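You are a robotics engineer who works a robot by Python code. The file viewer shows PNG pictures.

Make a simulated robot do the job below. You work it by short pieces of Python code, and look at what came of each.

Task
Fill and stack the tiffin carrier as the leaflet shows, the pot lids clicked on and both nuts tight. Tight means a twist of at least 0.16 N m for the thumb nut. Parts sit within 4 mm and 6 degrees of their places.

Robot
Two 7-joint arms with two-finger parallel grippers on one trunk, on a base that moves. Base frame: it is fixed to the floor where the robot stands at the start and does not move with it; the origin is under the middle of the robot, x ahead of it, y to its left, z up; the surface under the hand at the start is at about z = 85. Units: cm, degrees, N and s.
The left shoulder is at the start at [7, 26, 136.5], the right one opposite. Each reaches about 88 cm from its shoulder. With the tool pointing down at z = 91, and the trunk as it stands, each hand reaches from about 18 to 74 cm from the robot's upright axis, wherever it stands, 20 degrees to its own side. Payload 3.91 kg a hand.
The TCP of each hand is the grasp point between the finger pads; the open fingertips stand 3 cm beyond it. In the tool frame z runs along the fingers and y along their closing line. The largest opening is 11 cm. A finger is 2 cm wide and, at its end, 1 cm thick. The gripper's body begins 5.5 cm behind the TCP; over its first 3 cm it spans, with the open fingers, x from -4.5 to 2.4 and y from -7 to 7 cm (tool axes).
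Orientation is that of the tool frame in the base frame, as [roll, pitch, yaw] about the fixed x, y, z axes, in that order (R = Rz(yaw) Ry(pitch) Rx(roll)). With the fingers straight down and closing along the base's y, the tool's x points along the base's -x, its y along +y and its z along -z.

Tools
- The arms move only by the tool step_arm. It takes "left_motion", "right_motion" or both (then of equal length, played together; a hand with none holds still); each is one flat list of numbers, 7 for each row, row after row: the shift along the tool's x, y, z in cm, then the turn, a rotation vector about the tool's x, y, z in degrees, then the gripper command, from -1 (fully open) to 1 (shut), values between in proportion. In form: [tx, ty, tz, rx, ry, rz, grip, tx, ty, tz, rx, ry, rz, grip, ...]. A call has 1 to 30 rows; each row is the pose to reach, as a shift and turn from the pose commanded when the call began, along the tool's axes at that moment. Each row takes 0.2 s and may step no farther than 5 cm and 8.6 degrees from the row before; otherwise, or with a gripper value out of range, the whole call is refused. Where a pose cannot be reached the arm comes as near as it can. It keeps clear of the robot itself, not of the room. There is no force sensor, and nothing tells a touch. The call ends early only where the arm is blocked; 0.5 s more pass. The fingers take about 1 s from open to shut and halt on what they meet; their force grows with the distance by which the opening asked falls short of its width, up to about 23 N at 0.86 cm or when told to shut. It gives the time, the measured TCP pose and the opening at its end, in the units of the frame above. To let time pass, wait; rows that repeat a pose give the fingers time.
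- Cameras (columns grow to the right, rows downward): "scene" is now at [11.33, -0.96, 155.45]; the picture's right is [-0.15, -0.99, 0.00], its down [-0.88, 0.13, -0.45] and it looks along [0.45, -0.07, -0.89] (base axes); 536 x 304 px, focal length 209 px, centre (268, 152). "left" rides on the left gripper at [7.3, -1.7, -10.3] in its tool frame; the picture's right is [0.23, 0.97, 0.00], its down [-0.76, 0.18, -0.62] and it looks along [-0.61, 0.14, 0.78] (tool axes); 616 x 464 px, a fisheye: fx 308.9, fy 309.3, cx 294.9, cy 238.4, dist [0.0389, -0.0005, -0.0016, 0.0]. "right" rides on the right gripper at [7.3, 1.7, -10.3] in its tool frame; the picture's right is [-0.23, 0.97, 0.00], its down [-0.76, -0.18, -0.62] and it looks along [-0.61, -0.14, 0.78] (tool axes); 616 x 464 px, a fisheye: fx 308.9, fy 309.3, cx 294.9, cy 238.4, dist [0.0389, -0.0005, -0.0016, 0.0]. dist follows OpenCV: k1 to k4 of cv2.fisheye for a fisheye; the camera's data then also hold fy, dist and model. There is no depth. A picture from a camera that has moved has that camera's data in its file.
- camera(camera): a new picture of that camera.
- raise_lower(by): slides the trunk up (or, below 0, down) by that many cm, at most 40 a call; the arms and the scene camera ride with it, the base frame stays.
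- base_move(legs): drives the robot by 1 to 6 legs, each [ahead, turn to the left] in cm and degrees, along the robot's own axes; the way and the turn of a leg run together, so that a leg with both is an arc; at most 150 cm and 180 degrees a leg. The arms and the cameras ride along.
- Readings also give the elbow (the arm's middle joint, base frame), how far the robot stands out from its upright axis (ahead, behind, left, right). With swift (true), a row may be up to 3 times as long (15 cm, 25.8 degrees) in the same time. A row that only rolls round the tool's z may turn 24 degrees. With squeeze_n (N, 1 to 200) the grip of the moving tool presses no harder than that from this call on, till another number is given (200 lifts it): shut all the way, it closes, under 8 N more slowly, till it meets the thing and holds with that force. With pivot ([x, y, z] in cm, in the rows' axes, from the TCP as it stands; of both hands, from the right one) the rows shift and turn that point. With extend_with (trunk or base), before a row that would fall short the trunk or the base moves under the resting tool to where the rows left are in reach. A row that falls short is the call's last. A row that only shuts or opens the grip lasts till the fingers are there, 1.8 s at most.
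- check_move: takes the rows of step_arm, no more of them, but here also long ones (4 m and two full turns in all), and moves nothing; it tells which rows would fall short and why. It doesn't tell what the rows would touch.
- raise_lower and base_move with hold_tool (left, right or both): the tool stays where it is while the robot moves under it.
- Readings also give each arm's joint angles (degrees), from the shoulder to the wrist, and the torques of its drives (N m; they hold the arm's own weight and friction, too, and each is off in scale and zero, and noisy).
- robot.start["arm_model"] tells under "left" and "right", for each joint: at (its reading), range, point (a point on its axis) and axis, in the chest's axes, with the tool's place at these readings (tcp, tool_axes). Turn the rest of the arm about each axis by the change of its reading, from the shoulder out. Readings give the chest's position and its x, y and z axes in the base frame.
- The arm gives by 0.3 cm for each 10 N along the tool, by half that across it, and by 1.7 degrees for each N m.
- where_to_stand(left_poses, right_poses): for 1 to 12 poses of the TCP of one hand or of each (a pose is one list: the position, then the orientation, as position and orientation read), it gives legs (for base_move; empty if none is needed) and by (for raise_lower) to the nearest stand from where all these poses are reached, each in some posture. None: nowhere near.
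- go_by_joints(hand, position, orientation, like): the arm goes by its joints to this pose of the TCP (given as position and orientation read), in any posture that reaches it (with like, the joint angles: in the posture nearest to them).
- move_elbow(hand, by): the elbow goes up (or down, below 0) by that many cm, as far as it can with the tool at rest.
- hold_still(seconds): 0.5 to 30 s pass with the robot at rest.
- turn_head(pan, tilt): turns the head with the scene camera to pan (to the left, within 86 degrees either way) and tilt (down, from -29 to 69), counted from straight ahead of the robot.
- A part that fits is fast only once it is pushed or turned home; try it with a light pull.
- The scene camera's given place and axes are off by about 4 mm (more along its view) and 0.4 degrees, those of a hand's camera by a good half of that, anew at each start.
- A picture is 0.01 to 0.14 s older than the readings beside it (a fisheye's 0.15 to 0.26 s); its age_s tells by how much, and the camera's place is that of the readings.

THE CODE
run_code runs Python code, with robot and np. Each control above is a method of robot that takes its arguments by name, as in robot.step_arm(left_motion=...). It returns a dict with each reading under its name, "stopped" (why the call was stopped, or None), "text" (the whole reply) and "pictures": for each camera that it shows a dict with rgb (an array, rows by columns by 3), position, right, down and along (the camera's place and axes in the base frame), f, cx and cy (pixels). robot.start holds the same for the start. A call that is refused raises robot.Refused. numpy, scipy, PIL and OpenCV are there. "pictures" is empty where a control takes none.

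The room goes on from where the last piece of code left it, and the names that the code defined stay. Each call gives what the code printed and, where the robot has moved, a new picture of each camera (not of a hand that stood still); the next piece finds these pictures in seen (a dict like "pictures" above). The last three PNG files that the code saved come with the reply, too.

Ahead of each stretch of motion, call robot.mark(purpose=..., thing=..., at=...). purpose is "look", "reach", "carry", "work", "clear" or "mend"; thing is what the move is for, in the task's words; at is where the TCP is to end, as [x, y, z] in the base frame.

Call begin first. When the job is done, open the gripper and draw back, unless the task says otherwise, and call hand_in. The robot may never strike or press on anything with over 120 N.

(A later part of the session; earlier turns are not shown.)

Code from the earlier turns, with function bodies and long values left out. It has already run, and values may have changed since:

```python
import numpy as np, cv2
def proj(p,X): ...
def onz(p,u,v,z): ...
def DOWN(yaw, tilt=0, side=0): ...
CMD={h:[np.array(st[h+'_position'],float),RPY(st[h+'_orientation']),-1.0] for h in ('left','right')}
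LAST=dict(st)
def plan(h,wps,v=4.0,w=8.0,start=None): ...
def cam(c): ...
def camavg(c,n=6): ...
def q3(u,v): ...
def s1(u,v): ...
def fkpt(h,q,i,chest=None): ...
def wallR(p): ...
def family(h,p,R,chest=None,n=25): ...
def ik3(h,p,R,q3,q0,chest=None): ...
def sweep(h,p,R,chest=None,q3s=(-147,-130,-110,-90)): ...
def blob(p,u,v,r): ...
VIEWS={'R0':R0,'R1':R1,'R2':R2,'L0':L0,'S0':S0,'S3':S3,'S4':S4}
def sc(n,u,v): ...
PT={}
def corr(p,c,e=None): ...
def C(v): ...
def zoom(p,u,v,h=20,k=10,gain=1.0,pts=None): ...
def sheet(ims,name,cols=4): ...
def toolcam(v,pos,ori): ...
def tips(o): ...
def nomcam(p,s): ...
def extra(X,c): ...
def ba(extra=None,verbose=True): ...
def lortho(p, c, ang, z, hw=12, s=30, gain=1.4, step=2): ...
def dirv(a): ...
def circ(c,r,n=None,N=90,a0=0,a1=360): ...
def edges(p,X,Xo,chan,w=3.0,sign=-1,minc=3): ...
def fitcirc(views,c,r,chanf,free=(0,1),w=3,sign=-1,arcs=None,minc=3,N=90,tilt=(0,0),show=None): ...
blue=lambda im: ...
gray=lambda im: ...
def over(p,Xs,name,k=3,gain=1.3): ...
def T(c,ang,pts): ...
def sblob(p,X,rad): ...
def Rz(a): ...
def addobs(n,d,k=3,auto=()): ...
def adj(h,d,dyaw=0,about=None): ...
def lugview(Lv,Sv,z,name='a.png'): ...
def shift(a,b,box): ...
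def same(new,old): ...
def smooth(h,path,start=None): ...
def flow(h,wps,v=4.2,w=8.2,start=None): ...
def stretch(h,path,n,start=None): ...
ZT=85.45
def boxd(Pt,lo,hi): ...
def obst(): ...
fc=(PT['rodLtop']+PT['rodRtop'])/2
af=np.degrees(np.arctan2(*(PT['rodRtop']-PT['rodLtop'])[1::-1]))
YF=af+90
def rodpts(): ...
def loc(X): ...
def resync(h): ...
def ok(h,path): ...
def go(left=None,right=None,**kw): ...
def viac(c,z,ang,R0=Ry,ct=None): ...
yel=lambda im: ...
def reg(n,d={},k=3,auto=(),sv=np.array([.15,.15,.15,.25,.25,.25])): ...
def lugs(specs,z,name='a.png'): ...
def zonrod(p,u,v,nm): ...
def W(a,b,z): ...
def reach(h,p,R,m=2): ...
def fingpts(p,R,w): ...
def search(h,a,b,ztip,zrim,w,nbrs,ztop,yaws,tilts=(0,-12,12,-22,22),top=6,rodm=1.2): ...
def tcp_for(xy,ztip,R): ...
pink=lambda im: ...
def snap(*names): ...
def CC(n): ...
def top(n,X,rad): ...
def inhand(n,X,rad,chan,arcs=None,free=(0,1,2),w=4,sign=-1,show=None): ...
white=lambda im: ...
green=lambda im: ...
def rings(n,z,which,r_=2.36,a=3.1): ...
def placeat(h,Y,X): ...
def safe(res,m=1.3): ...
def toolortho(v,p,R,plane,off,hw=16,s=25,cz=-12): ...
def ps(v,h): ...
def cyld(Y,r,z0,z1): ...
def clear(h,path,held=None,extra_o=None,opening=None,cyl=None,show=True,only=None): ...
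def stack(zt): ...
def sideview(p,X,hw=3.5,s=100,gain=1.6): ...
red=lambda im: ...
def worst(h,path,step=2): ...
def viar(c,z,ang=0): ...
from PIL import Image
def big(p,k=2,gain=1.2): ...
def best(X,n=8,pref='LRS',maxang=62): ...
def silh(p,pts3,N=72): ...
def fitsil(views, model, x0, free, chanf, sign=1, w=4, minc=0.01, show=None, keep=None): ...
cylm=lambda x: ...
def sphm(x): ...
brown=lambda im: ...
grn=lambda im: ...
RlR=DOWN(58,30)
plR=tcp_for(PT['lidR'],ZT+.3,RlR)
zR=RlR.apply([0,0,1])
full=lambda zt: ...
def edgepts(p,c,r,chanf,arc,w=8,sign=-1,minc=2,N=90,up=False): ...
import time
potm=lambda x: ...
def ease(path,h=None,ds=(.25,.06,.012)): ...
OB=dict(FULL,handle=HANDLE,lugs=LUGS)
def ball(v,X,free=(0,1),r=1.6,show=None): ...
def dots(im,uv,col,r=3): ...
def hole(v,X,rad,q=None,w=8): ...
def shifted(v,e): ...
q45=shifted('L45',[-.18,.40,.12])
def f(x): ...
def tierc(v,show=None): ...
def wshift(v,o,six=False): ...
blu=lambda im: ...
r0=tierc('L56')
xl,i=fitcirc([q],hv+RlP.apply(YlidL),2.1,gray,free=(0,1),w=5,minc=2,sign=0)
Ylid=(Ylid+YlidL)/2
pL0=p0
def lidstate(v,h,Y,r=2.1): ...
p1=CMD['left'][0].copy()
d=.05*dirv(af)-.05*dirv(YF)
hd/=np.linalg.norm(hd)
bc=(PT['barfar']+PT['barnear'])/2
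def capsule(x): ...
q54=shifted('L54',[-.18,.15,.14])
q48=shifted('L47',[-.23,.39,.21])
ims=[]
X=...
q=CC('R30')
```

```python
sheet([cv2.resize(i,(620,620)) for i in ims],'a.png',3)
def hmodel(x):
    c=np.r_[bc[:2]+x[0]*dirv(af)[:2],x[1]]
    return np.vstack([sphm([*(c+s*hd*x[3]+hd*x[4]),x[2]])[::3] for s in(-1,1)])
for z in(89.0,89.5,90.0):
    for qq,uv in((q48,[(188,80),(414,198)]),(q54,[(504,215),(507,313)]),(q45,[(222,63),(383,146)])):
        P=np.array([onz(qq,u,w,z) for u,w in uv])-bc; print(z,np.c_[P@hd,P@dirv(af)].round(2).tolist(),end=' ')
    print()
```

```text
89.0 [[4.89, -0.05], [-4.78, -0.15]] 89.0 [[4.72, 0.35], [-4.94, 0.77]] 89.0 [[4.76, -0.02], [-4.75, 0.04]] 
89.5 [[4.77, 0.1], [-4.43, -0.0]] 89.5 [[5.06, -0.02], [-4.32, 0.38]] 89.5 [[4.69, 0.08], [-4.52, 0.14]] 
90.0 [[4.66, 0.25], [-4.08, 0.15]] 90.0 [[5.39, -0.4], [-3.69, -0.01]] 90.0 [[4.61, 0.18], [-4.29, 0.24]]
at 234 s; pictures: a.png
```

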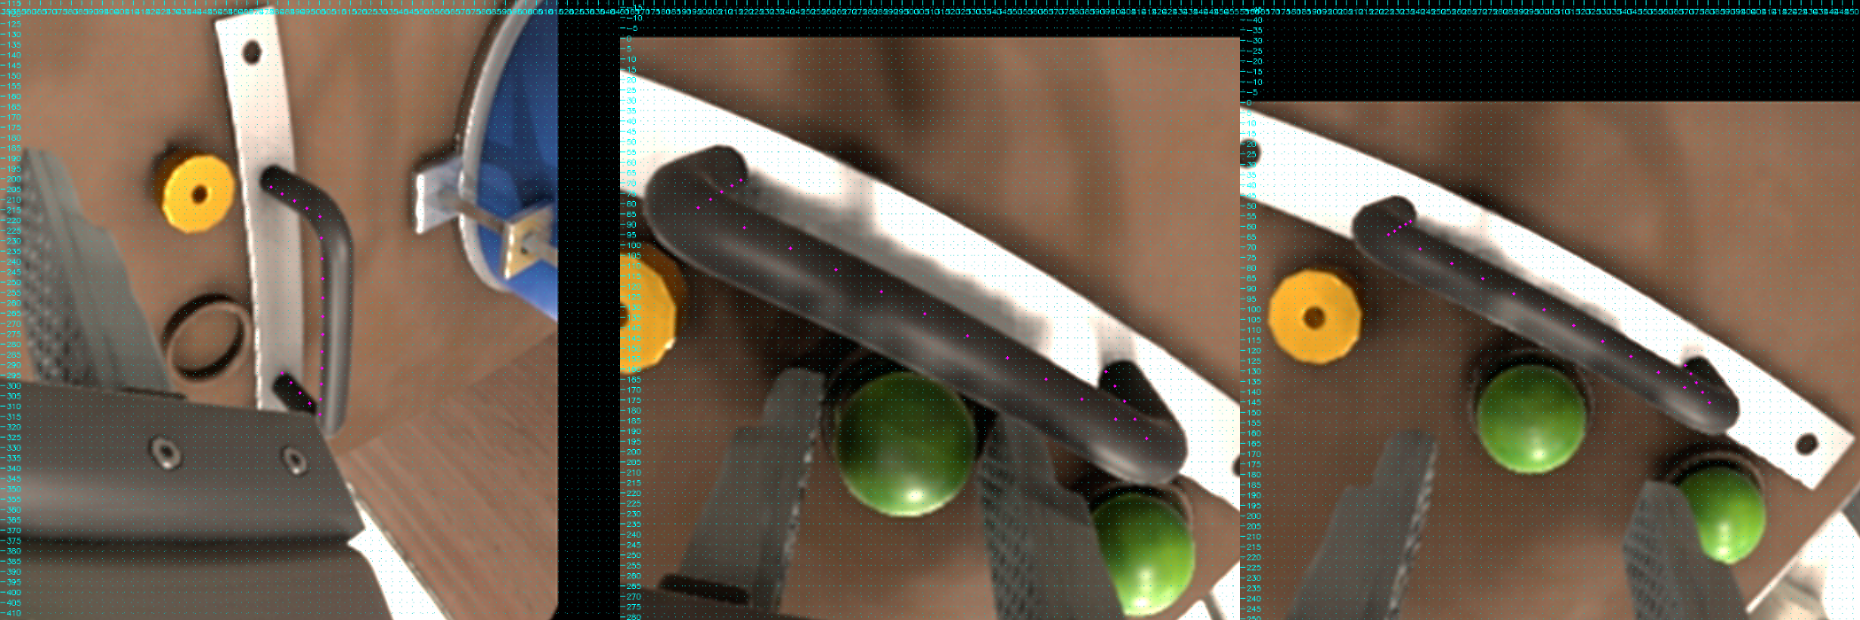

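```python
HANDLE=np.vstack([[np.r_[bc[:2]+t*hd[:2]+s*dirv(af)[:2]*.6,z] for t in np.linspace(-5.6,5.6,30)] for s in(-1,1) for z in(89.4,90.5)]); OB['handle']=HANDLE
RH=DOWN(8,15); zH=RH.apply([0,0,1]); gH=np.r_[bc[:2],89.9]-1.7*zH; p0=CMD['left'][0]
rel=plan('left',[(None,None,5.2)])
path=ease(flow('left',[(p0+[0,0,2.5],None,5.2,2.5),(p0+[-.2,1,7],None,5.2,4),([43.5,-9,112.6],DOWN(-60,15),5.0),([41.5,1,112],DOWN(-32,15),4.6),([40,6,105],DOWN(-6,15),4.0),(gH-5.5*zH,RH,3.6,3.5)],start=rel[-1]))
res=[clear('left',[w],extra_o=OB,show=False) for w in path]; print([min((v[0],k,v[1]) for k,v in r.items()) for r in res])
assert min(min(v[0] for v in r.values()) for r in res)>1.2 and ok('left',path)
robot.mark(purpose='clear',thing='pot lid',at=list(path[-1][0]))
go(left=rel,quiet=True); go(left=path); snap('L63','S37')
sheet([zoom(VIEWS['S37'],288,160,h=30,k=14,gain=1.3)],'a.png',1)
```

```text
[(1.7, 'tiers', 'fing'), (1.8, 'tiers', 'fing'), (3.2, 'tiers', 'fing'), (5.2, 'tiers', 'fing'), (6.5, 'tiers', 'fing'), (7.1, 'tiers', 'fing'), (5.1, 'rodL', 'fing'), (3.0, 'rodL', 'fing'), (2.3, 'rodL', 'fing'), (3.5, 'rodL', 'fing'), (3.1, 'rodL', 'fing'), (3.2, 'rodL', 'fing'), (4.0, 'rodL', 'fing'), (4.4, 'lugs', 'fing'), (4.7, 'lugs', 'fing'), (4.9, 'lugs', 'fing'), (4.6, 'rodL', 'body'), (3.4, 'lugs', 'body'), (3.2, 'lugs', 'body'), (3.1, 'lugs', 'body'), (3.1, 'lugs', 'body'), (3.0, 'lugs', 'body')]
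left t 239.6 pos [39.5, 5.46, 96.83] ori [179.9, -14.9, 8.2] open 3.57 err [-0.03 -0.08 -0.02] q [88.1, -3.1, -121.8, 115.8, -70.9, -27.2, 37.1]
at 240 s; pictures: scene, left, a.png
```

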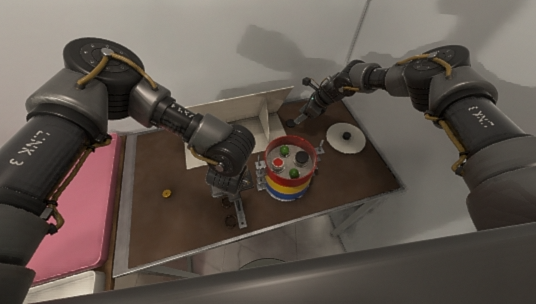

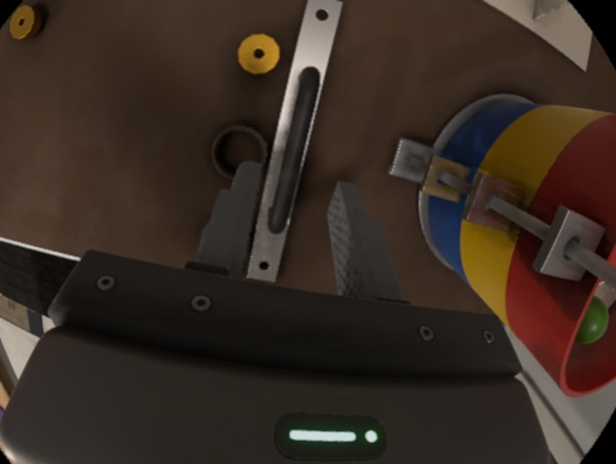

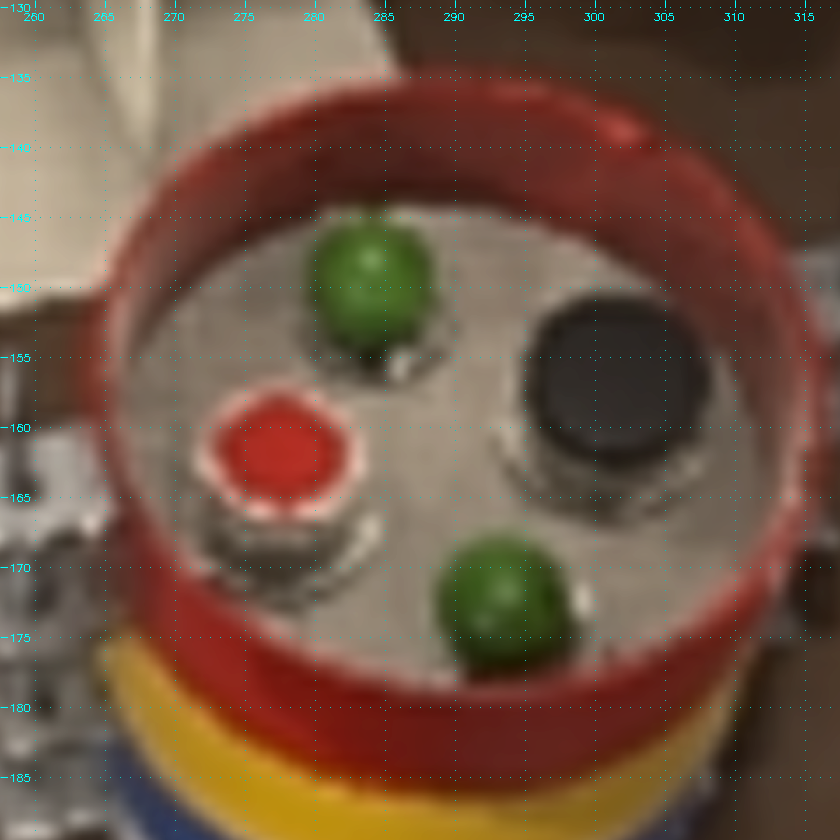

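```python
snap('R31'); q=CC('R31')
x,i=fitcirc([q],[71.85,-19.9,86.5],2.09,blu,free=(0,1,2),w=6,minc=1); print(x,i)
gr=tcp_for(np.array([x[0],x[1],0]),85.9,RlR); print(gr,gr-plR)
path=ease(plan('right',[(gr-1.5*zR,None,None,2.5),(gr,None,None,1.0)]),ds=(.15,))
safe(clear('right',path),1.5)
robot.mark(purpose='reach',thing='second pot lid',at=list(gr))
go(right=path); 
go(right=plan('right',[(None,None,0)]),squeeze_n=200); snap('R32'); q=CC('R32')
x,i=fitcirc([q],[x[0],x[1],86.5],2.1,blu,free=(0,1,3),w=6,minc=1,show='a.png'); print(x,i); YlidR=RlR.inv().apply(x[:3]-gr); print(YlidR)
print(fitsil([q],cylm,[x[0],x[1],85.53,2.15,.97],[0,1,2],brown,minc=1.5,w=5))
```

```text
[ 71.825 -19.869  86.514   2.09    0.      0.   ] (90, 0.19, 0.93)
[ 71.29508074 -20.7170481   88.79807621] [-0.145  0.181  0.15 ]
right 5 {'stand': (2.0, 'cam', 4)}
right t 241.1 pos [71.11, -20.8, 88.99] ori [-180.0, -30.4, 58.0] open 5.52 err [-0.19 -0.08  0.19] q [72.9, 14.0, -126.4, 35.0, -19.0, 29.6, -100.4]
right t 242.2 pos [71.16, -20.75, 88.99] ori [-180.0, -30.4, 58.0] open 4.16 err [-0.14 -0.03  0.19] q [72.9, 13.9, -126.4, 34.8, -19.0, 29.6, -100.3]
[ 71.845 -19.719  86.5     2.092   0.      0.   ] (79, 0.18, 0.91)
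[-0.16366955 -0.06252693  2.55909518]
(array([ 71.91 , -19.869,  86.262,   2.15 ,   0.97 ]), (22, 0.36, 0.77))
at 242 s; pictures: scene, right, a.png
```

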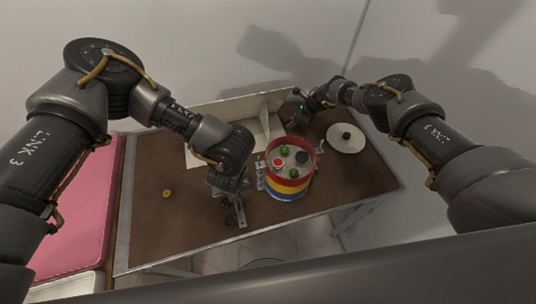

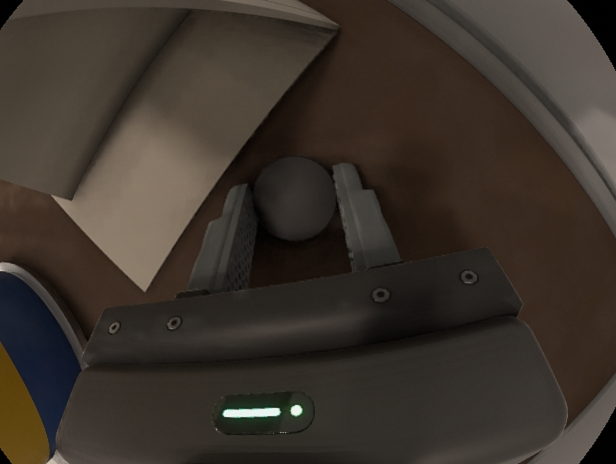

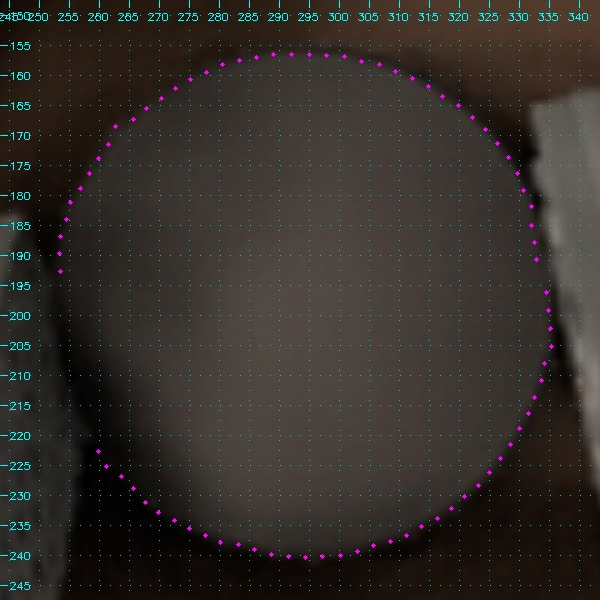

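```python
RrP=DOWN(102,30); p0=CMD['right'][0]
hv=W(-4.2+2.3,-.1,100.16+2.0+.97)-RrP.apply(YlidR); print(hv)
path=ease(flow('right',[(p0-2.5*zR+[0,0,.3],None,None,2.5),([67.5,-23.5,96],DOWN(60,30),None,4),([61,-22,104],DOWN(75,30),None,4.2),([54,-17.5,109],DOWN(92,30),None,4.2),([47.5,-13.5,108.5],DOWN(101,30),None,3.8),(hv,RrP,None,2.2)]))
res=[clear('right',[w],extra_o=OB,opening=4.2,cyl=(YlidR,2.15,1.0),show=False) for w in path]; print([min((v[0],k,v[1]) for k,v in r.items()) for r in res]); worst('right',path,1); ok('right',path)
for p,R,g in path[6:15:3]: sweep('right',p,R,q3s=(-135,-120))
```

```text
[ 45.24606259 -12.11935351 105.42807621]
[(2.2, 'stand', 'cam'), (2.6, 'stand', 'cam'), (3.0, 'stand', 'cam'), (3.5, 'stand', 'cam'), (3.5, 'stand', 'cam'), (2.8, 'stand', 'cam'), (2.8, 'stand', 'cam'), (4.6, 'stand', 'cam'), (3.9, 'tiers', 'fing'), (2.5, 'tiers', 'fing'), (2.9, 'tiers', 'cyl'), (3.2, 'tiers', 'cyl'), (3.3, 'tiers', 'fing'), (3.8, 'tiers', 'fing'), (3.9, 'rodR', 'back'), (3.8, 'rodR', 'back'), (3.7, 'tiers', 'fing'), (3.7, 'tiers', 'fing'), (3.7, 'tiers', 'fing'), (3.7, 'tiers', 'fing')]
worst wall [21, 20, 18, 15, 12, 10, 9, 8, 7, 7, 7, 7, 7, 8, 8, 8, 8, 8, 8, 8]
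   q3 -135 ok [ 41. -44. 138.] wall 11 [  96.   31. -135.   80.  -19.   20. -100.]
   q3 -120 ok [ 40. -45. 136.] wall 9 [  90.   34. -120.   79.  -32.   17. -108.]
   q3 -135 ok [ 39. -45. 144.] wall 10 [ 106.   33. -135.   96.  -24.   21. -108.]
   q3 -120 ok [ 39. -47. 140.] wall 8 [  99.   37. -120.   95.  -37.   18. -113.]
   q3 -135 ok [ 39. -44. 146.] wall 11 [ 109.   31. -135.  108.  -24.   17. -110.]
   q3 -120 ok [ 39. -46. 142.] wall 9 [ 101.   36. -120.  107.  -38.   16. -114.]
at 242 s; pictures: scene
```

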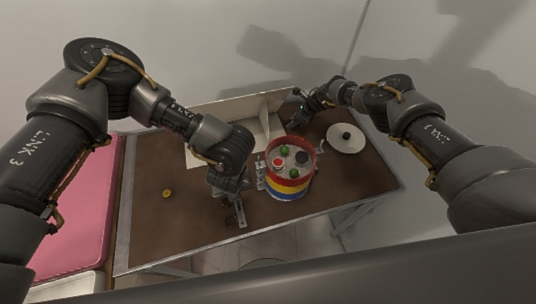

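```python
def elb(h,path,q3s=(-130,-115)):
    for q3 in q3s:
        o=[]
        for p,R,g in path:
            y=R.as_euler('xyz',degrees=True)[2]; q,okk=ik3(h,p,R,q3,[90,25,q3,90,-40,10,-y]); o.append(round(wallR(fkpt(h,q,3)),1) if okk else None)
        print(q3,[float(a) if a else a for a in o])
RrP=DOWN(111,30)
hv=W(-4.2,-.1,100.16+1.6+.97)-2.1*dirv(111)-RrP.apply(YlidR); print(hv)
path=ease(flow('right',[(p0-2.5*zR+[0,0,.3],None,None,2.5),([67.3,-24,96],DOWN(58,28),None,4),([60,-22.5,103],DOWN(66,20),None,4.2),([53,-17,109],DOWN(90,16),None,4.2),([47.5,-12.5,108.5],DOWN(108,22),None,3.8),(hv,RrP,None,2.2)]))
res=[clear('right',[w],extra_o=OB,opening=4.2,cyl=(YlidR,2.15,1.0),show=False) for w in path]; print([min((v[0],k,v[1]) for k,v in r.items()) for r in res]); elb('right',path); ok('right',path)
print(LAST['stands out'],LAST['right_elbow'],LAST['left_elbow'])
```

```text
[ 45.84571028 -11.74231273 105.02807621]
[(2.2, 'stand', 'cam'), (2.6, 'stand', 'cam'), (3.1, 'stand', 'cam'), (3.5, 'stand', 'cam'), (3.5, 'stand', 'cam'), (2.5, 'stand', 'cam'), (1.4, 'stand', 'cam'), (2.7, 'stand', 'cam'), (3.1, 'tiers', 'fing'), (1.7, 'tiers', 'cyl'), (2.7, 'tiers', 'cyl'), (3.0, 'tiers', 'cyl'), (3.3, 'tiers', 'fing'), (3.7, 'tiers', 'fing'), (3.5, 'tiers', 'fing'), (3.0, 'tiers', 'fing'), (3.0, 'tiers', 'fing'), (2.9, 'tiers', 'fing'), (2.9, 'tiers', 'fing'), (2.9, 'tiers', 'fing')]
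-130 [21.2, 19.9, 18.0, 15.5, 13.3, 12.0, 11.3, 11.1, 11.4, 12.3, 13.2, 13.7, 14.0, 14.1, 13.5, 12.9, 12.8, 12.8, 12.8, 12.8]
-115 [21.7, 20.1, 17.7, 14.8, 12.4, 10.8, 9.9, 9.5, 9.7, 10.4, 11.1, 11.5, 11.8, 11.8, 11.4, 10.8, 10.8, 10.7, 10.7, 10.7]
[75.6, 28.4, 32.4, 40.5] [42.15, -32.72, 124.27] [44.4, 21.2, 134.34]
at 242 s; pictures: scene
```

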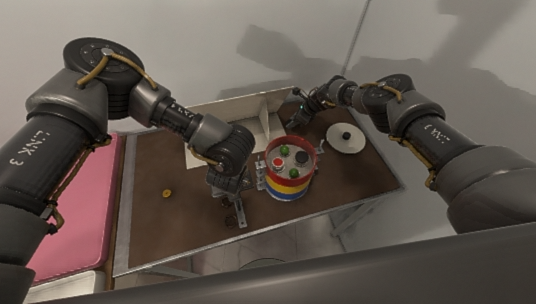

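```python
path=ease(flow('right',[(p0-2.5*zR+[0,0,.3],None,None,2.5),([66.3,-23.8,96],DOWN(58,28),None,4),([58.5,-21.8,103.5],DOWN(66,19),None,4.0),([52.5,-16.5,109.5],DOWN(90,16),None,4.2),([47.5,-12.5,108.5],DOWN(108,22),None,3.8),(hv,RrP,None,2.2)]))
res=[clear('right',[w],extra_o=OB,opening=4.2,cyl=(YlidR,2.15,1.0),show=False) for w in path]; print([min(v[0] for k,v in r.items()) for r in res]); elb('right',path,(-120,))
assert min(min(v[0] for v in r.values()) for r in res)>1.7
robot.mark(purpose='carry',thing='second pot lid',at=list(W(-4.2,-.1,100.5)-RrP.apply(YlidR)))
go(right=path); snap('R33'); q=CC('R33'); print('wall',wallR(np.array(LAST['right_elbow'])))
r0=tierc('R33')
x,i=fitcirc([q],W(-4.1,-.1,100.1),1.565,red,free=(0,1,2),w=10,show='a.png'); print('pot',loc(x[:3]),i)
X=hv+RrP.apply(YlidR); xl,i=fitsil([q],cylm,[*X[:2],X[2]-.97,2.13,.97],[0,1],gray,sign=1,w=4,minc=2); print('lid',loc(xl[:3]),loc(X),i)
Image.fromarray(lortho(q,W(-3,0,0),af,r0[2]-2.14,hw=5,s=90,gain=1.7,step=1)).save('b.png')
```

```text
[2.2, 2.6, 3.0, 3.2, 3.0, 1.9, 1.5, 3.1, 1.9, 1.7, 3.1, 3.4, 3.5, 3.7, 3.5, 3.0, 3.0, 2.9, 2.9, 2.9]
-120 [21.4, 20.0, 17.6, 14.6, 12.0, 10.6, 9.9, 9.8, 10.2, 11.0, 11.8, 12.2, 12.4, 12.5, 11.9, 11.4, 11.3, 11.3, 11.2, 11.2]
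Traceback (most recent call last):
  File "code160", line 3, in <module>
    assert min(min(v[0] for v in r.values()) for r in res)>1.7
           ^^^^^^^^^^^^^^^^^^^^^^^^^^^^^^^^^^^^^^^^^^^^^^^^^^^
AssertionError
at 242 s; pictures: none, as the robot has not moved
```

```python
path=ease(flow('right',[(p0-2.5*zR+[0,0,.3],None,None,2.5),([64.5,-23.8,95],DOWN(58,27),None,4),([58,-22.5,102.5],DOWN(66,19),None,4.0),([53.5,-17.5,109.8],DOWN(88,15),None,4.2),([47.5,-12.5,108.8],DOWN(108,22),None,3.8),(hv,RrP,None,2.2)]))
res=[clear('right',[w],extra_o=OB,opening=4.2,cyl=(YlidR,2.15,1.0),show=False) for w in path]; print([min((v[0],k) for k,v in r.items()) for r in res]); elb('right',path,(-120,))
assert min(min(v[0] for v in r.values()) for r in res)>1.9
robot.mark(purpose='carry',thing='second pot lid',at=list(W(-4.2,-.1,100.5)-RrP.apply(YlidR)))
go(right=path); snap('R33'); q=CC('R33'); print('wall',wallR(np.array(LAST['right_elbow'])))
r0=tierc('R33')
x,i=fitcirc([q],W(-4.1,-.1,100.1),1.565,red,free=(0,1,2),w=10,show='a.png'); print('pot',loc(x[:3]),i)
X=hv+RrP.apply(YlidR); xl,i=fitsil([q],cylm,[*X[:2],X[2]-.97,2.13,.97],[0,1],gray,sign=1,w=4,minc=2); print('lid',loc(xl[:3]),loc(X),i)
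Image.fromarray(lortho(q,W(-3,0,0),af,r0[2]-2.14,hw=5,s=90,gain=1.7,step=1)).save('b.png')
```

```text
[(2.2, 'stand'), (2.6, 'stand'), (2.8, 'stand'), (2.8, 'stand'), (3.0, 'stand'), (2.7, 'stand'), (2.0, 'stand'), (2.7, 'stand'), (2.2, 'tiers'), (1.9, 'tiers'), (3.3, 'tiers'), (3.7, 'tiers'), (3.7, 'tiers'), (3.9, 'tiers'), (3.6, 'tiers'), (3.0, 'tiers'), (3.0, 'tiers'), (2.9, 'tiers'), (2.9, 'tiers'), (2.9, 'tiers')]
-120 [21.4, 20.0, 17.4, 14.1, 11.4, 10.0, 9.4, 9.3, 9.8, 10.8, 11.7, 12.1, 12.3, 12.4, 11.9, 11.4, 11.3, 11.3, 11.2, 11.2]
Traceback (most recent call last):
  File "code161", line 3, in <module>
    assert min(min(v[0] for v in r.values()) for r in res)>1.9
           ^^^^^^^^^^^^^^^^^^^^^^^^^^^^^^^^^^^^^^^^^^^^^^^^^^^
AssertionError
at 242 s; pictures: none, as the robot has not moved
```

```python
def mk(v):
    return ease(flow('right',[(p0-2.5*zR+[0,0,.3],None,None,2.5),(v[0:3],DOWN(v[3],v[4]),None,4),(v[5:8],DOWN(v[8],v[9]),None,4.0),(v[10:13],DOWN(v[13],v[14]),None,4.2),([47.5,-12.5,108.8],DOWN(108,22),None,3.8),(hv,RrP,None,2.2)]))
def score(v):
    P=mk(v); rs=clear('right',P[2:12],extra_o=OB,opening=4.2,cyl=(YlidR,2.15,1.0),show=False,only=['stand','tiers','rodR','lugs']); c=min(x[0] for x in rs.values())
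    e=[]
    for p,R,g in P[4:11:1]:
        y=R.as_euler('xyz',degrees=True)[2]; q_,okk=ik3('right',p,R,-115,[90,25,-115,70,-40,10,-y]); e.append(wallR(fkpt('right',q_,3)))
    return min(c,min(e)-7.4)-.05*len(P),c,min(e),len(P)
v=np.array([65,-23.5,95,52,24, 58,-22.5,102.5,60,12, 53.5,-17.5,109.8,86,10.]); sc=score(v); print(sc)
rng=np.random.default_rng(0); sg=np.array([1,.6,1,6,3]*3); t0=time.time()
while time.time()-t0<50:
    w=v+sg*rng.normal(size=15)*(rng.random(15)<.4); s2=score(w)
    if s2[0]>sc[0]: v,sc=w,s2
print(v.round(1),sc)
```

```text
(-0.10000000000000009, 1.0, np.float64(10.832591595513845), 22)
[ 74.1 -28.   94.6  43.6  32.   63.7 -25.3 106.9  56.1   7.7  54.  -14.
 112.1  92.5  23.7] (2.9499999999999993, 4.1, np.float64(12.890797893155415), 23)
at 242 s; pictures: none, as the robot has not moved
```

```python
def score2(v):
    s,c,e,n=score(v); P=mk(v); L=sum(np.linalg.norm(a[0]-b[0]) for a,b in zip(P,P[1:])); A=sum((a[1].inv()*b[1]).magnitude() for a,b in zip(P,P[1:]))
    return min(c,e-7.4,2.4)*3-.15*L-1.0*A-.05*n,c,e,n,L
v=np.array([67.5,-25,96,52,26, 60.5,-23.5,104,58,14, 53.5,-16,110.5,88,16.]); sc=score2(v); print(sc); t0=time.time()
while time.time()-t0<50:
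    w=v+.6*sg*rng.normal(size=15)*(rng.random(15)<.4); s2=score2(w)
    if s2[0]>sc[0]: v,sc=w,s2
print(v.round(1),sc); path=mk(v); print(np.array([p for p,R,g in path]).round(1))
res=[clear('right',[w],extra_o=OB,opening=4.2,cyl=(YlidR,2.15,1.0),show=False) for w in path]; print([min((v[0],k) for k,v in r.items()) for r in res]); elb('right',path,(-115,))
```

```text
(np.float64(-2.982896847115345), 1.9, np.float64(10.709053776975548), 21, np.float64(42.00211952666655))
[ 68.2 -23.2  96.8  65.   30.9  61.8 -21.9 105.   78.7  23.8  54.2 -15.8
 108.3  94.1  21.2] (np.float64(-0.7613029708970854), 2.4, np.float64(10.320611872745664), 19, np.float64(39.89460910989118))
[[ 71.2 -20.8  89.1]
 [ 71.  -21.2  90. ]
 [ 70.4 -21.8  91.6]
 [ 69.4 -22.5  94. ]
 [ 68.  -22.9  96.8]
 [ 66.1 -22.8  99.5]
 [ 64.  -22.3 102.3]
 [ 61.7 -21.5 104.6]
 [ 59.3 -19.9 106.1]
 [ 56.8 -17.9 107.2]
 [ 54.  -15.9 108.1]
 [ 50.9 -14.2 108.6]
 [ 48.1 -12.8 108.3]
 [ 46.7 -12.1 106.9]
 [ 46.1 -11.8 105.5]
 [ 45.9 -11.8 105.3]
 [ 45.9 -11.8 105.1]
 [ 45.9 -11.7 105. ]
 [ 45.8 -11.7 105. ]]
[(2.2, 'stand'), (2.6, 'stand'), (3.1, 'stand'), (3.6, 'stand'), (3.6, 'stand'), (2.6, 'stand'), (2.6, 'stand'), (4.2, 'stand'), (3.3, 'stand'), (2.4, 'tiers'), (2.4, 'tiers'), (2.9, 'tiers'), (3.5, 'tiers'), (3.6, 'tiers'), (3.0, 'tiers'), (3.0, 'tiers'), (2.9, 'tiers'), (2.9, 'tiers'), (2.9, 'tiers')]
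-115 [21.7, 20.1, 17.9, 15.4, 13.2, 11.7, 10.8, 10.3, 10.3, 10.7, 11.2, 11.6, 11.8, 11.4, 10.8, 10.8, 10.7, 10.7, 10.7]
at 242 s; pictures: none, as the robot has not moved
```

```python
robot.mark(purpose='carry',thing='second pot lid',at=list(W(-4.2,-.1,100.5)-RrP.apply(YlidR)))
go(right=path); snap('R33'); q=CC('R33'); print('wall',wallR(np.array(LAST['right_elbow'])))
r0=tierc('R33')
x,i=fitcirc([q],W(-4.1,-.1,100.1),1.565,red,free=(0,1,2),w=10,show='a.png'); print('pot',loc(x[:3]),i)
X=hv+RrP.apply(YlidR); xl,i=fitsil([q],cylm,[*X[:2],X[2]-.97,2.13,.97],[0,1],gray,sign=1,w=4,minc=2); print('lid',loc(xl[:3]),loc(X),i)
Image.fromarray(lortho(q,W(-3,0,0),af,r0[2]-2.14,hw=5,s=90,gain=1.7,step=1)).save('b.png')
```

```text
right t 246.2 pos [45.8, -11.78, 105.06] ori [179.7, -29.6, 110.9] open 4.16 err [-0.05 -0.04  0.03] q [98.0, 30.2, -122.3, 108.6, -36.2, 14.4, -122.2]
wall 11.50586776
rim [-1.6000e-01 -8.0000e-02  1.0242e+02] (54, 0.1, 0.98)
pot [ -4.02  -0.   100.51] (41, 0.1, 0.98)
lid [ -2.17   0.4  101.76] [ -2.15   0.37 102.73] (69, 0.24, 0.88)
at 246 s; pictures: scene, right, a.png, b.png
```

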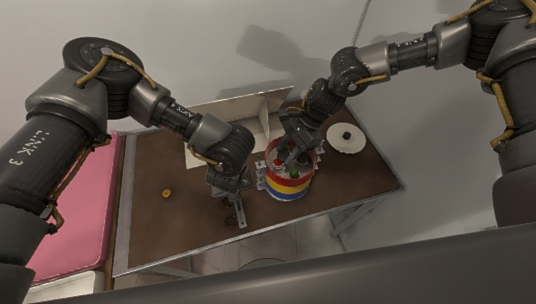

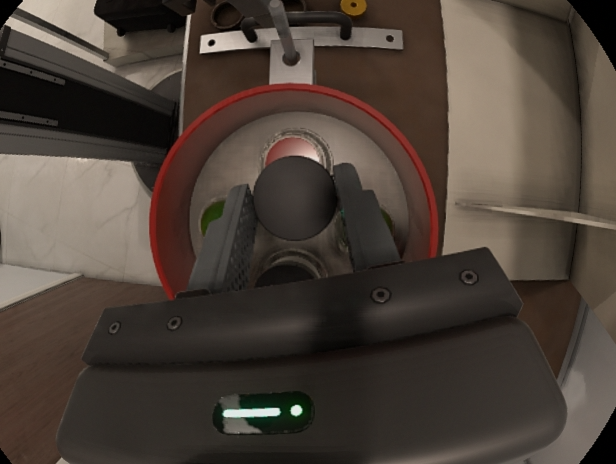

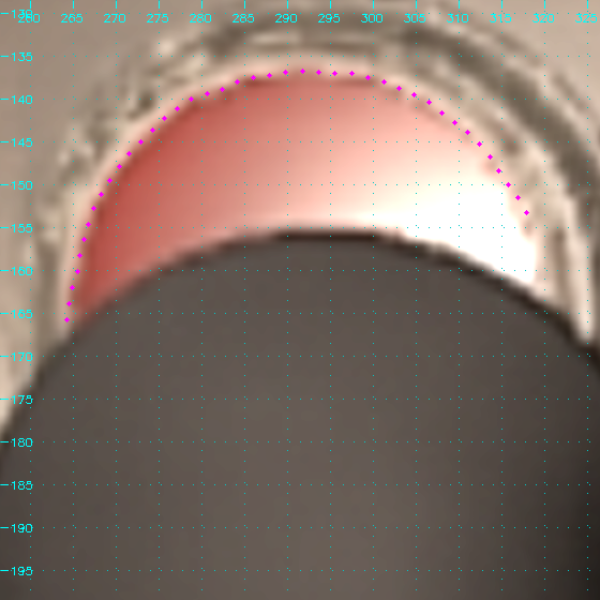

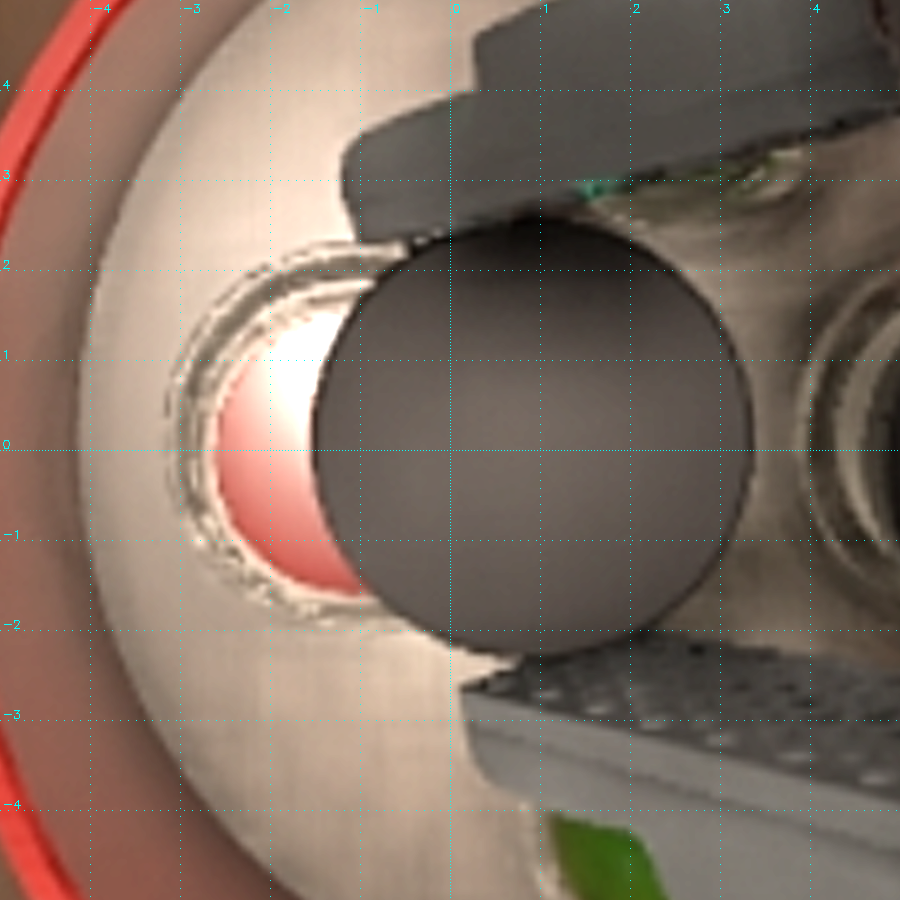

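```python
Xp=W(-4.03,-.03,r0[2]-2.14); potLrel=Xp-r0
Ylr=RrP.inv().apply(np.r_[xl[:2],X[2]]-hv); print(Ylr,YlidR)
tgt=Xp+[0,0,.97+.3]-RrP.apply(Ylr)
go(right=ease(plan('right',[(tgt+[0,0,.6],None,None,1.2),(tgt,None,None,.9)]),ds=(.25,.06,.012))); snap('R34')
r1=lidstate('R34','right',Ylr); print('pot now',loc(r1+potLrel),'lid',loc(tgt+RrP.apply(Ylr)))
sheet([zoom(VIEWS[v],294,190,h=62,k=6,gain=2.0) for v in('R33','R34')],'a.png',2)
```

```text
[-0.15549181 -0.03274834  2.5638166 ] [-0.16366955 -0.06252693  2.55909518]
right t 247.5 pos [45.19, -9.87, 103.83] ori [179.7, -29.6, 110.9] open 4.16 err [ 0.03  0.09 -0.02] q [96.0, 28.0, -121.7, 108.6, -35.6, 11.8, -120.9]
rim [-1.5000e-01 -1.0000e-02  1.0243e+02] (49, 0.1, 0.96)
R34 lid top above rim-2.14: 1.27 lid rel [-3.88 -0.02 -0.87] in-hand shift [0.   0.02 0.  ] (67, 0.47, 0.7) [17.86, 1.34, 11.43, 0.23, 0.84, 0.36, 0.05]
pot now [-4.0200e+00  4.0000e-02  1.0029e+02] lid [-4.0300e+00 -3.0000e-02  1.0156e+02]
at 248 s; pictures: scene, right, a.png
```

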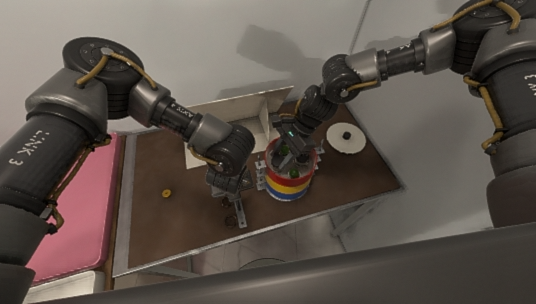

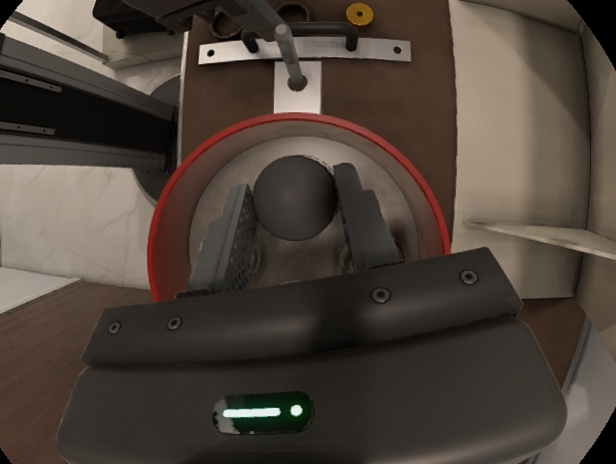

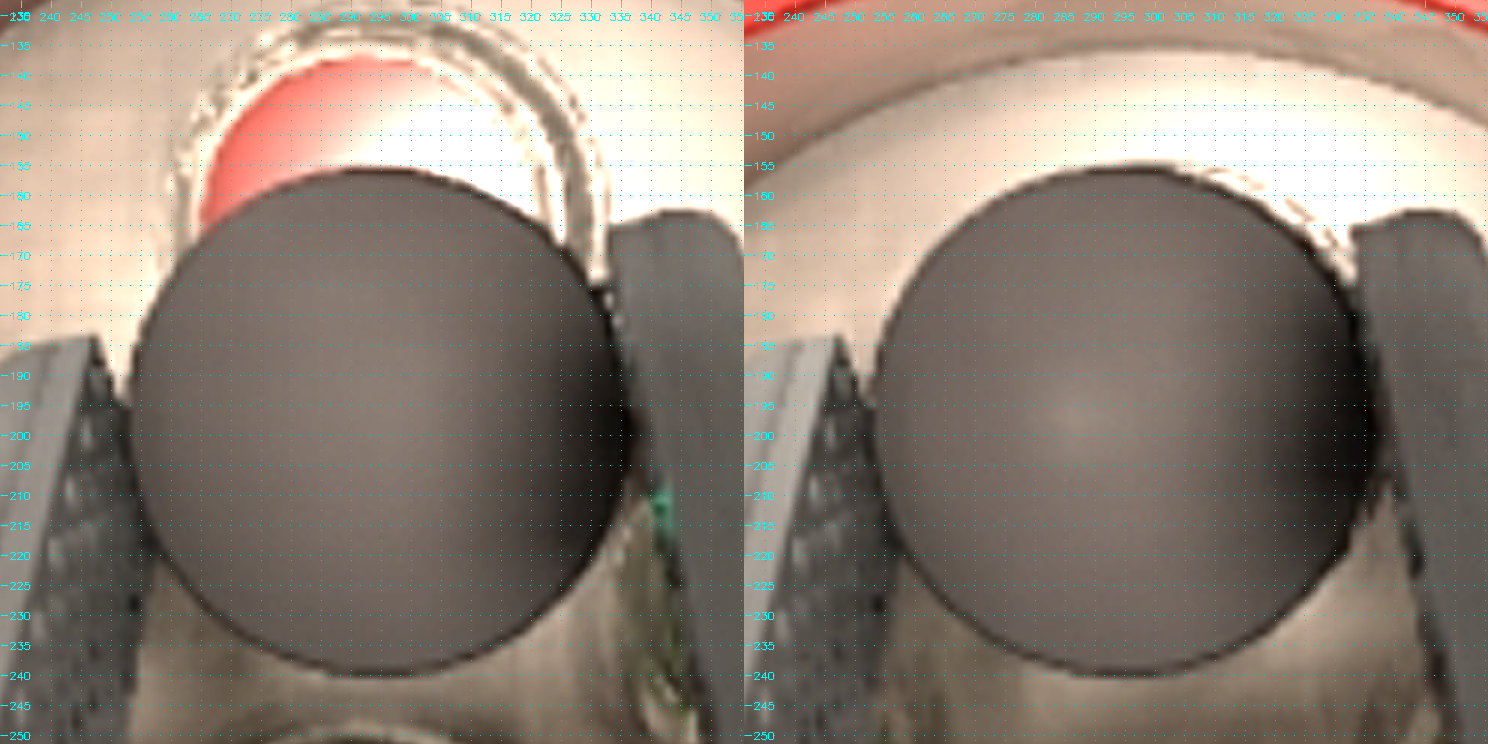

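```python
snap('S38'); pR0=CMD['right'][0]+.06*dirv(YF)
robot.mark(purpose='work',thing='second pot lid',at=list(pR0-[0,0,1.0]))
go(right=ease(plan('right',[(pR0+[0,0,-.7],None,None,.4),(pR0+[0,0,-2.1],None,None,.3)]),ds=(.06,.012))); snap('R35','S39')
lidstate('R35','right',Ylr)
sheet([zoom(VIEWS[v],294,190,h=62,k=6,gain=1.6) for v in('R34','R35')],'a.png',2)
sheet([zoom(VIEWS[v],280,163,h=16,k=18,gain=1.8) for v in('S37','S38','S39')],'b.png',3)
```

```text
right t 249.4 pos [45.3, -9.92, 102.66] ori [179.7, -30.6, 111.3] open 4.11 err [0.08 0.03 0.91] q [94.0, 27.8, -122.0, 106.5, -34.6, 12.4, -123.1]
rim [-9.000e-02 -6.000e-02  1.015e+02] (48, 0.11, 1.0)
R35 lid top above rim-2.14: 0.09 lid rel [-3.94  0.09 -2.04] in-hand shift [0.01 0.   0.01] (65, 0.72, 0.46) [12.78, 2.02, 3.26, -1.48, -0.83, -1.67, 0.06]
at 249 s; pictures: scene, right, a.png, b.png
```

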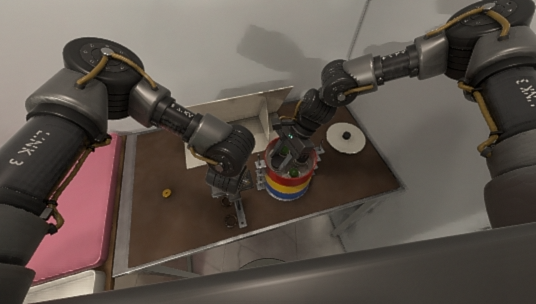

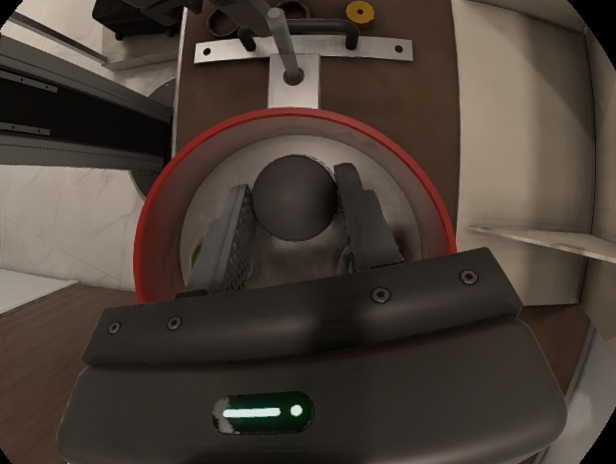

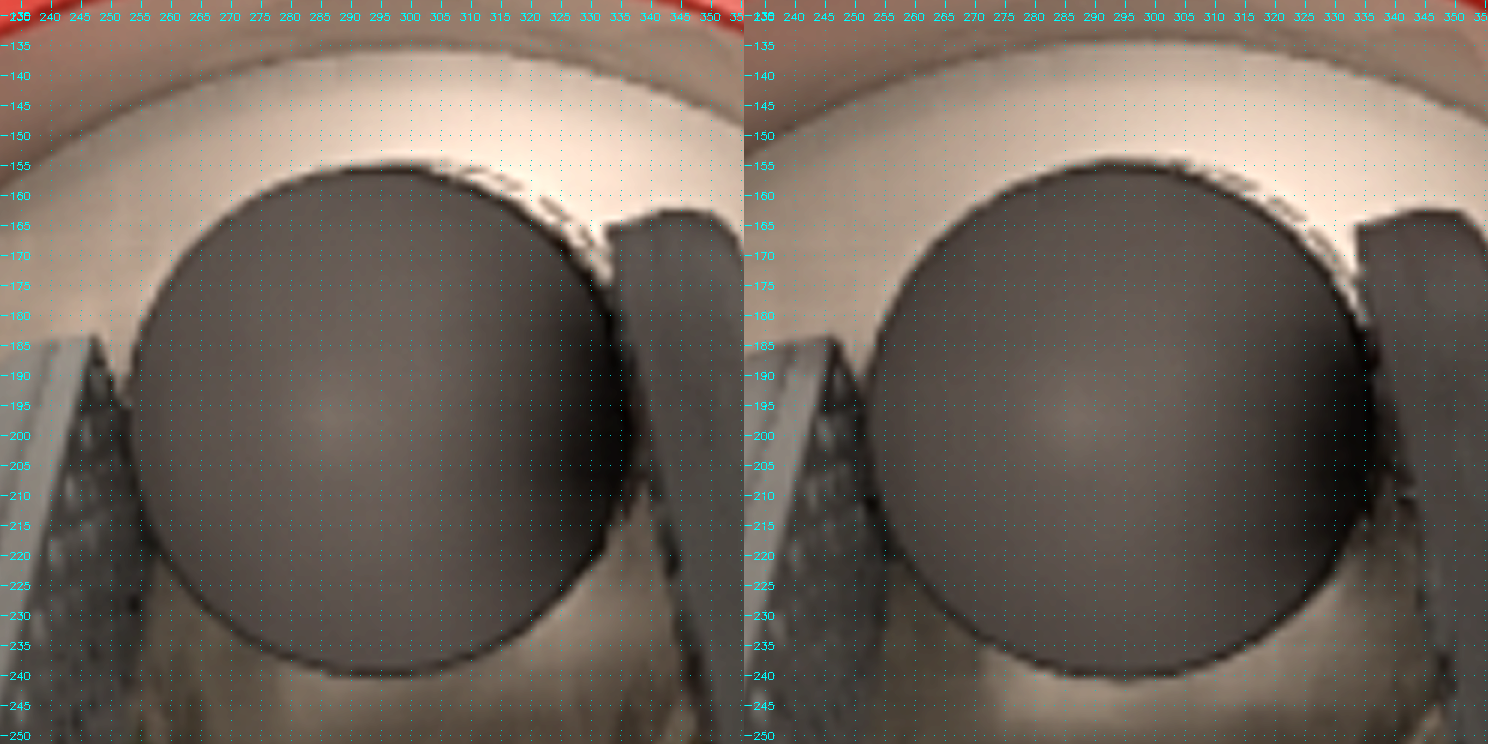

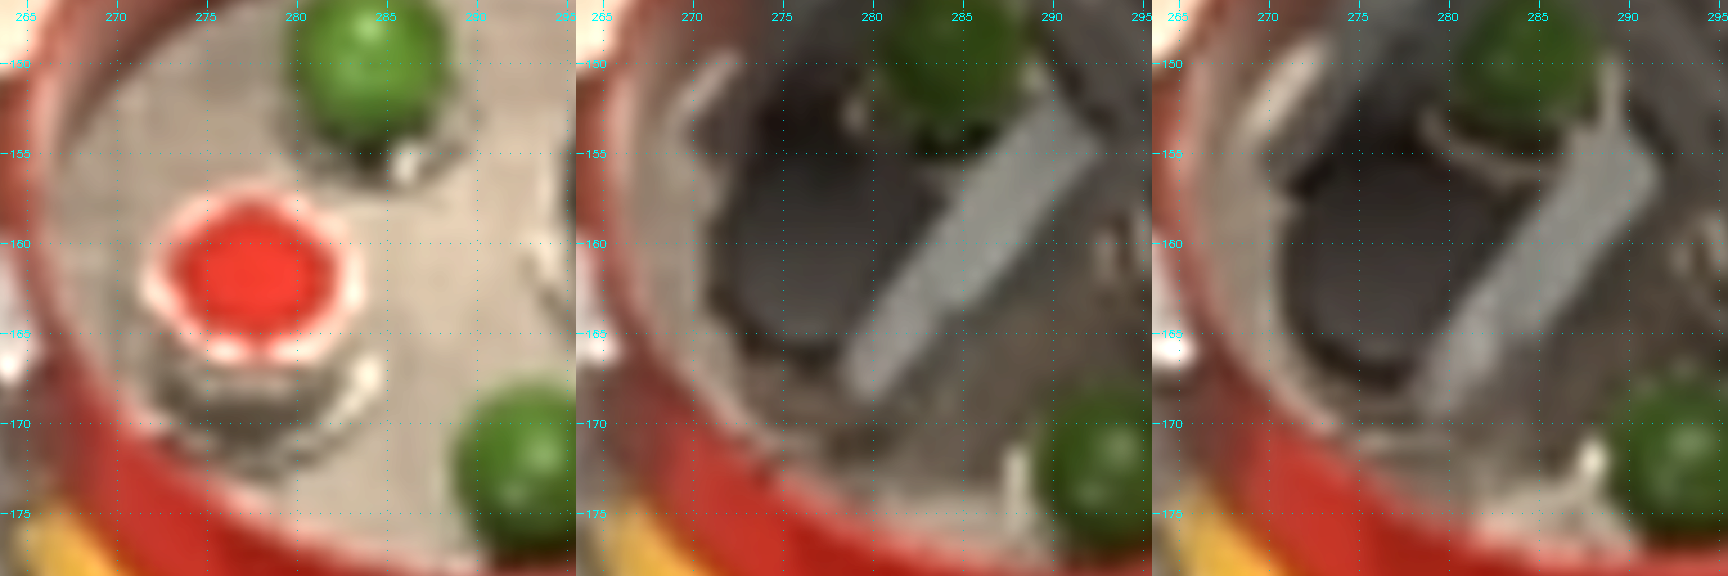

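```python
pk=pR0+[0,0,.15]-1.0*dirv(111)
go(right=ease(plan('right',[(pR0+[0,0,-1.1],None,None,.5),(pR0+[0,0,-.05],None,None,.5),(pk,None,None,.5)]),ds=(.06,.012))); snap('R36','S40')
lidstate('R36','right',Ylr)
sheet([zoom(VIEWS[v],294,190,h=62,k=5,gain=1.4) for v in('R33','R35','R36')],'a.png',3)
```

```text
right t 251.5 pos [45.42, -10.81, 103.91] ori [179.8, -30.0, 111.1] open 4.11 err [-0.16  0.08 -0.09] q [96.0, 29.2, -121.5, 107.9, -36.1, 13.2, -122.5]
rim [-8.0000e-02 -6.0000e-02  1.0251e+02] (52, 0.1, 0.98)
R36 lid top above rim-2.14: 1.33 lid rel [-2.98  0.31 -0.81] in-hand shift [0.02 0.04 0.01] (57, 0.98, 0.42) [19.37, 0.78, 11.69, 0.75, 0.83, 0.27, 0.21]
at 252 s; pictures: scene, right, a.png
```

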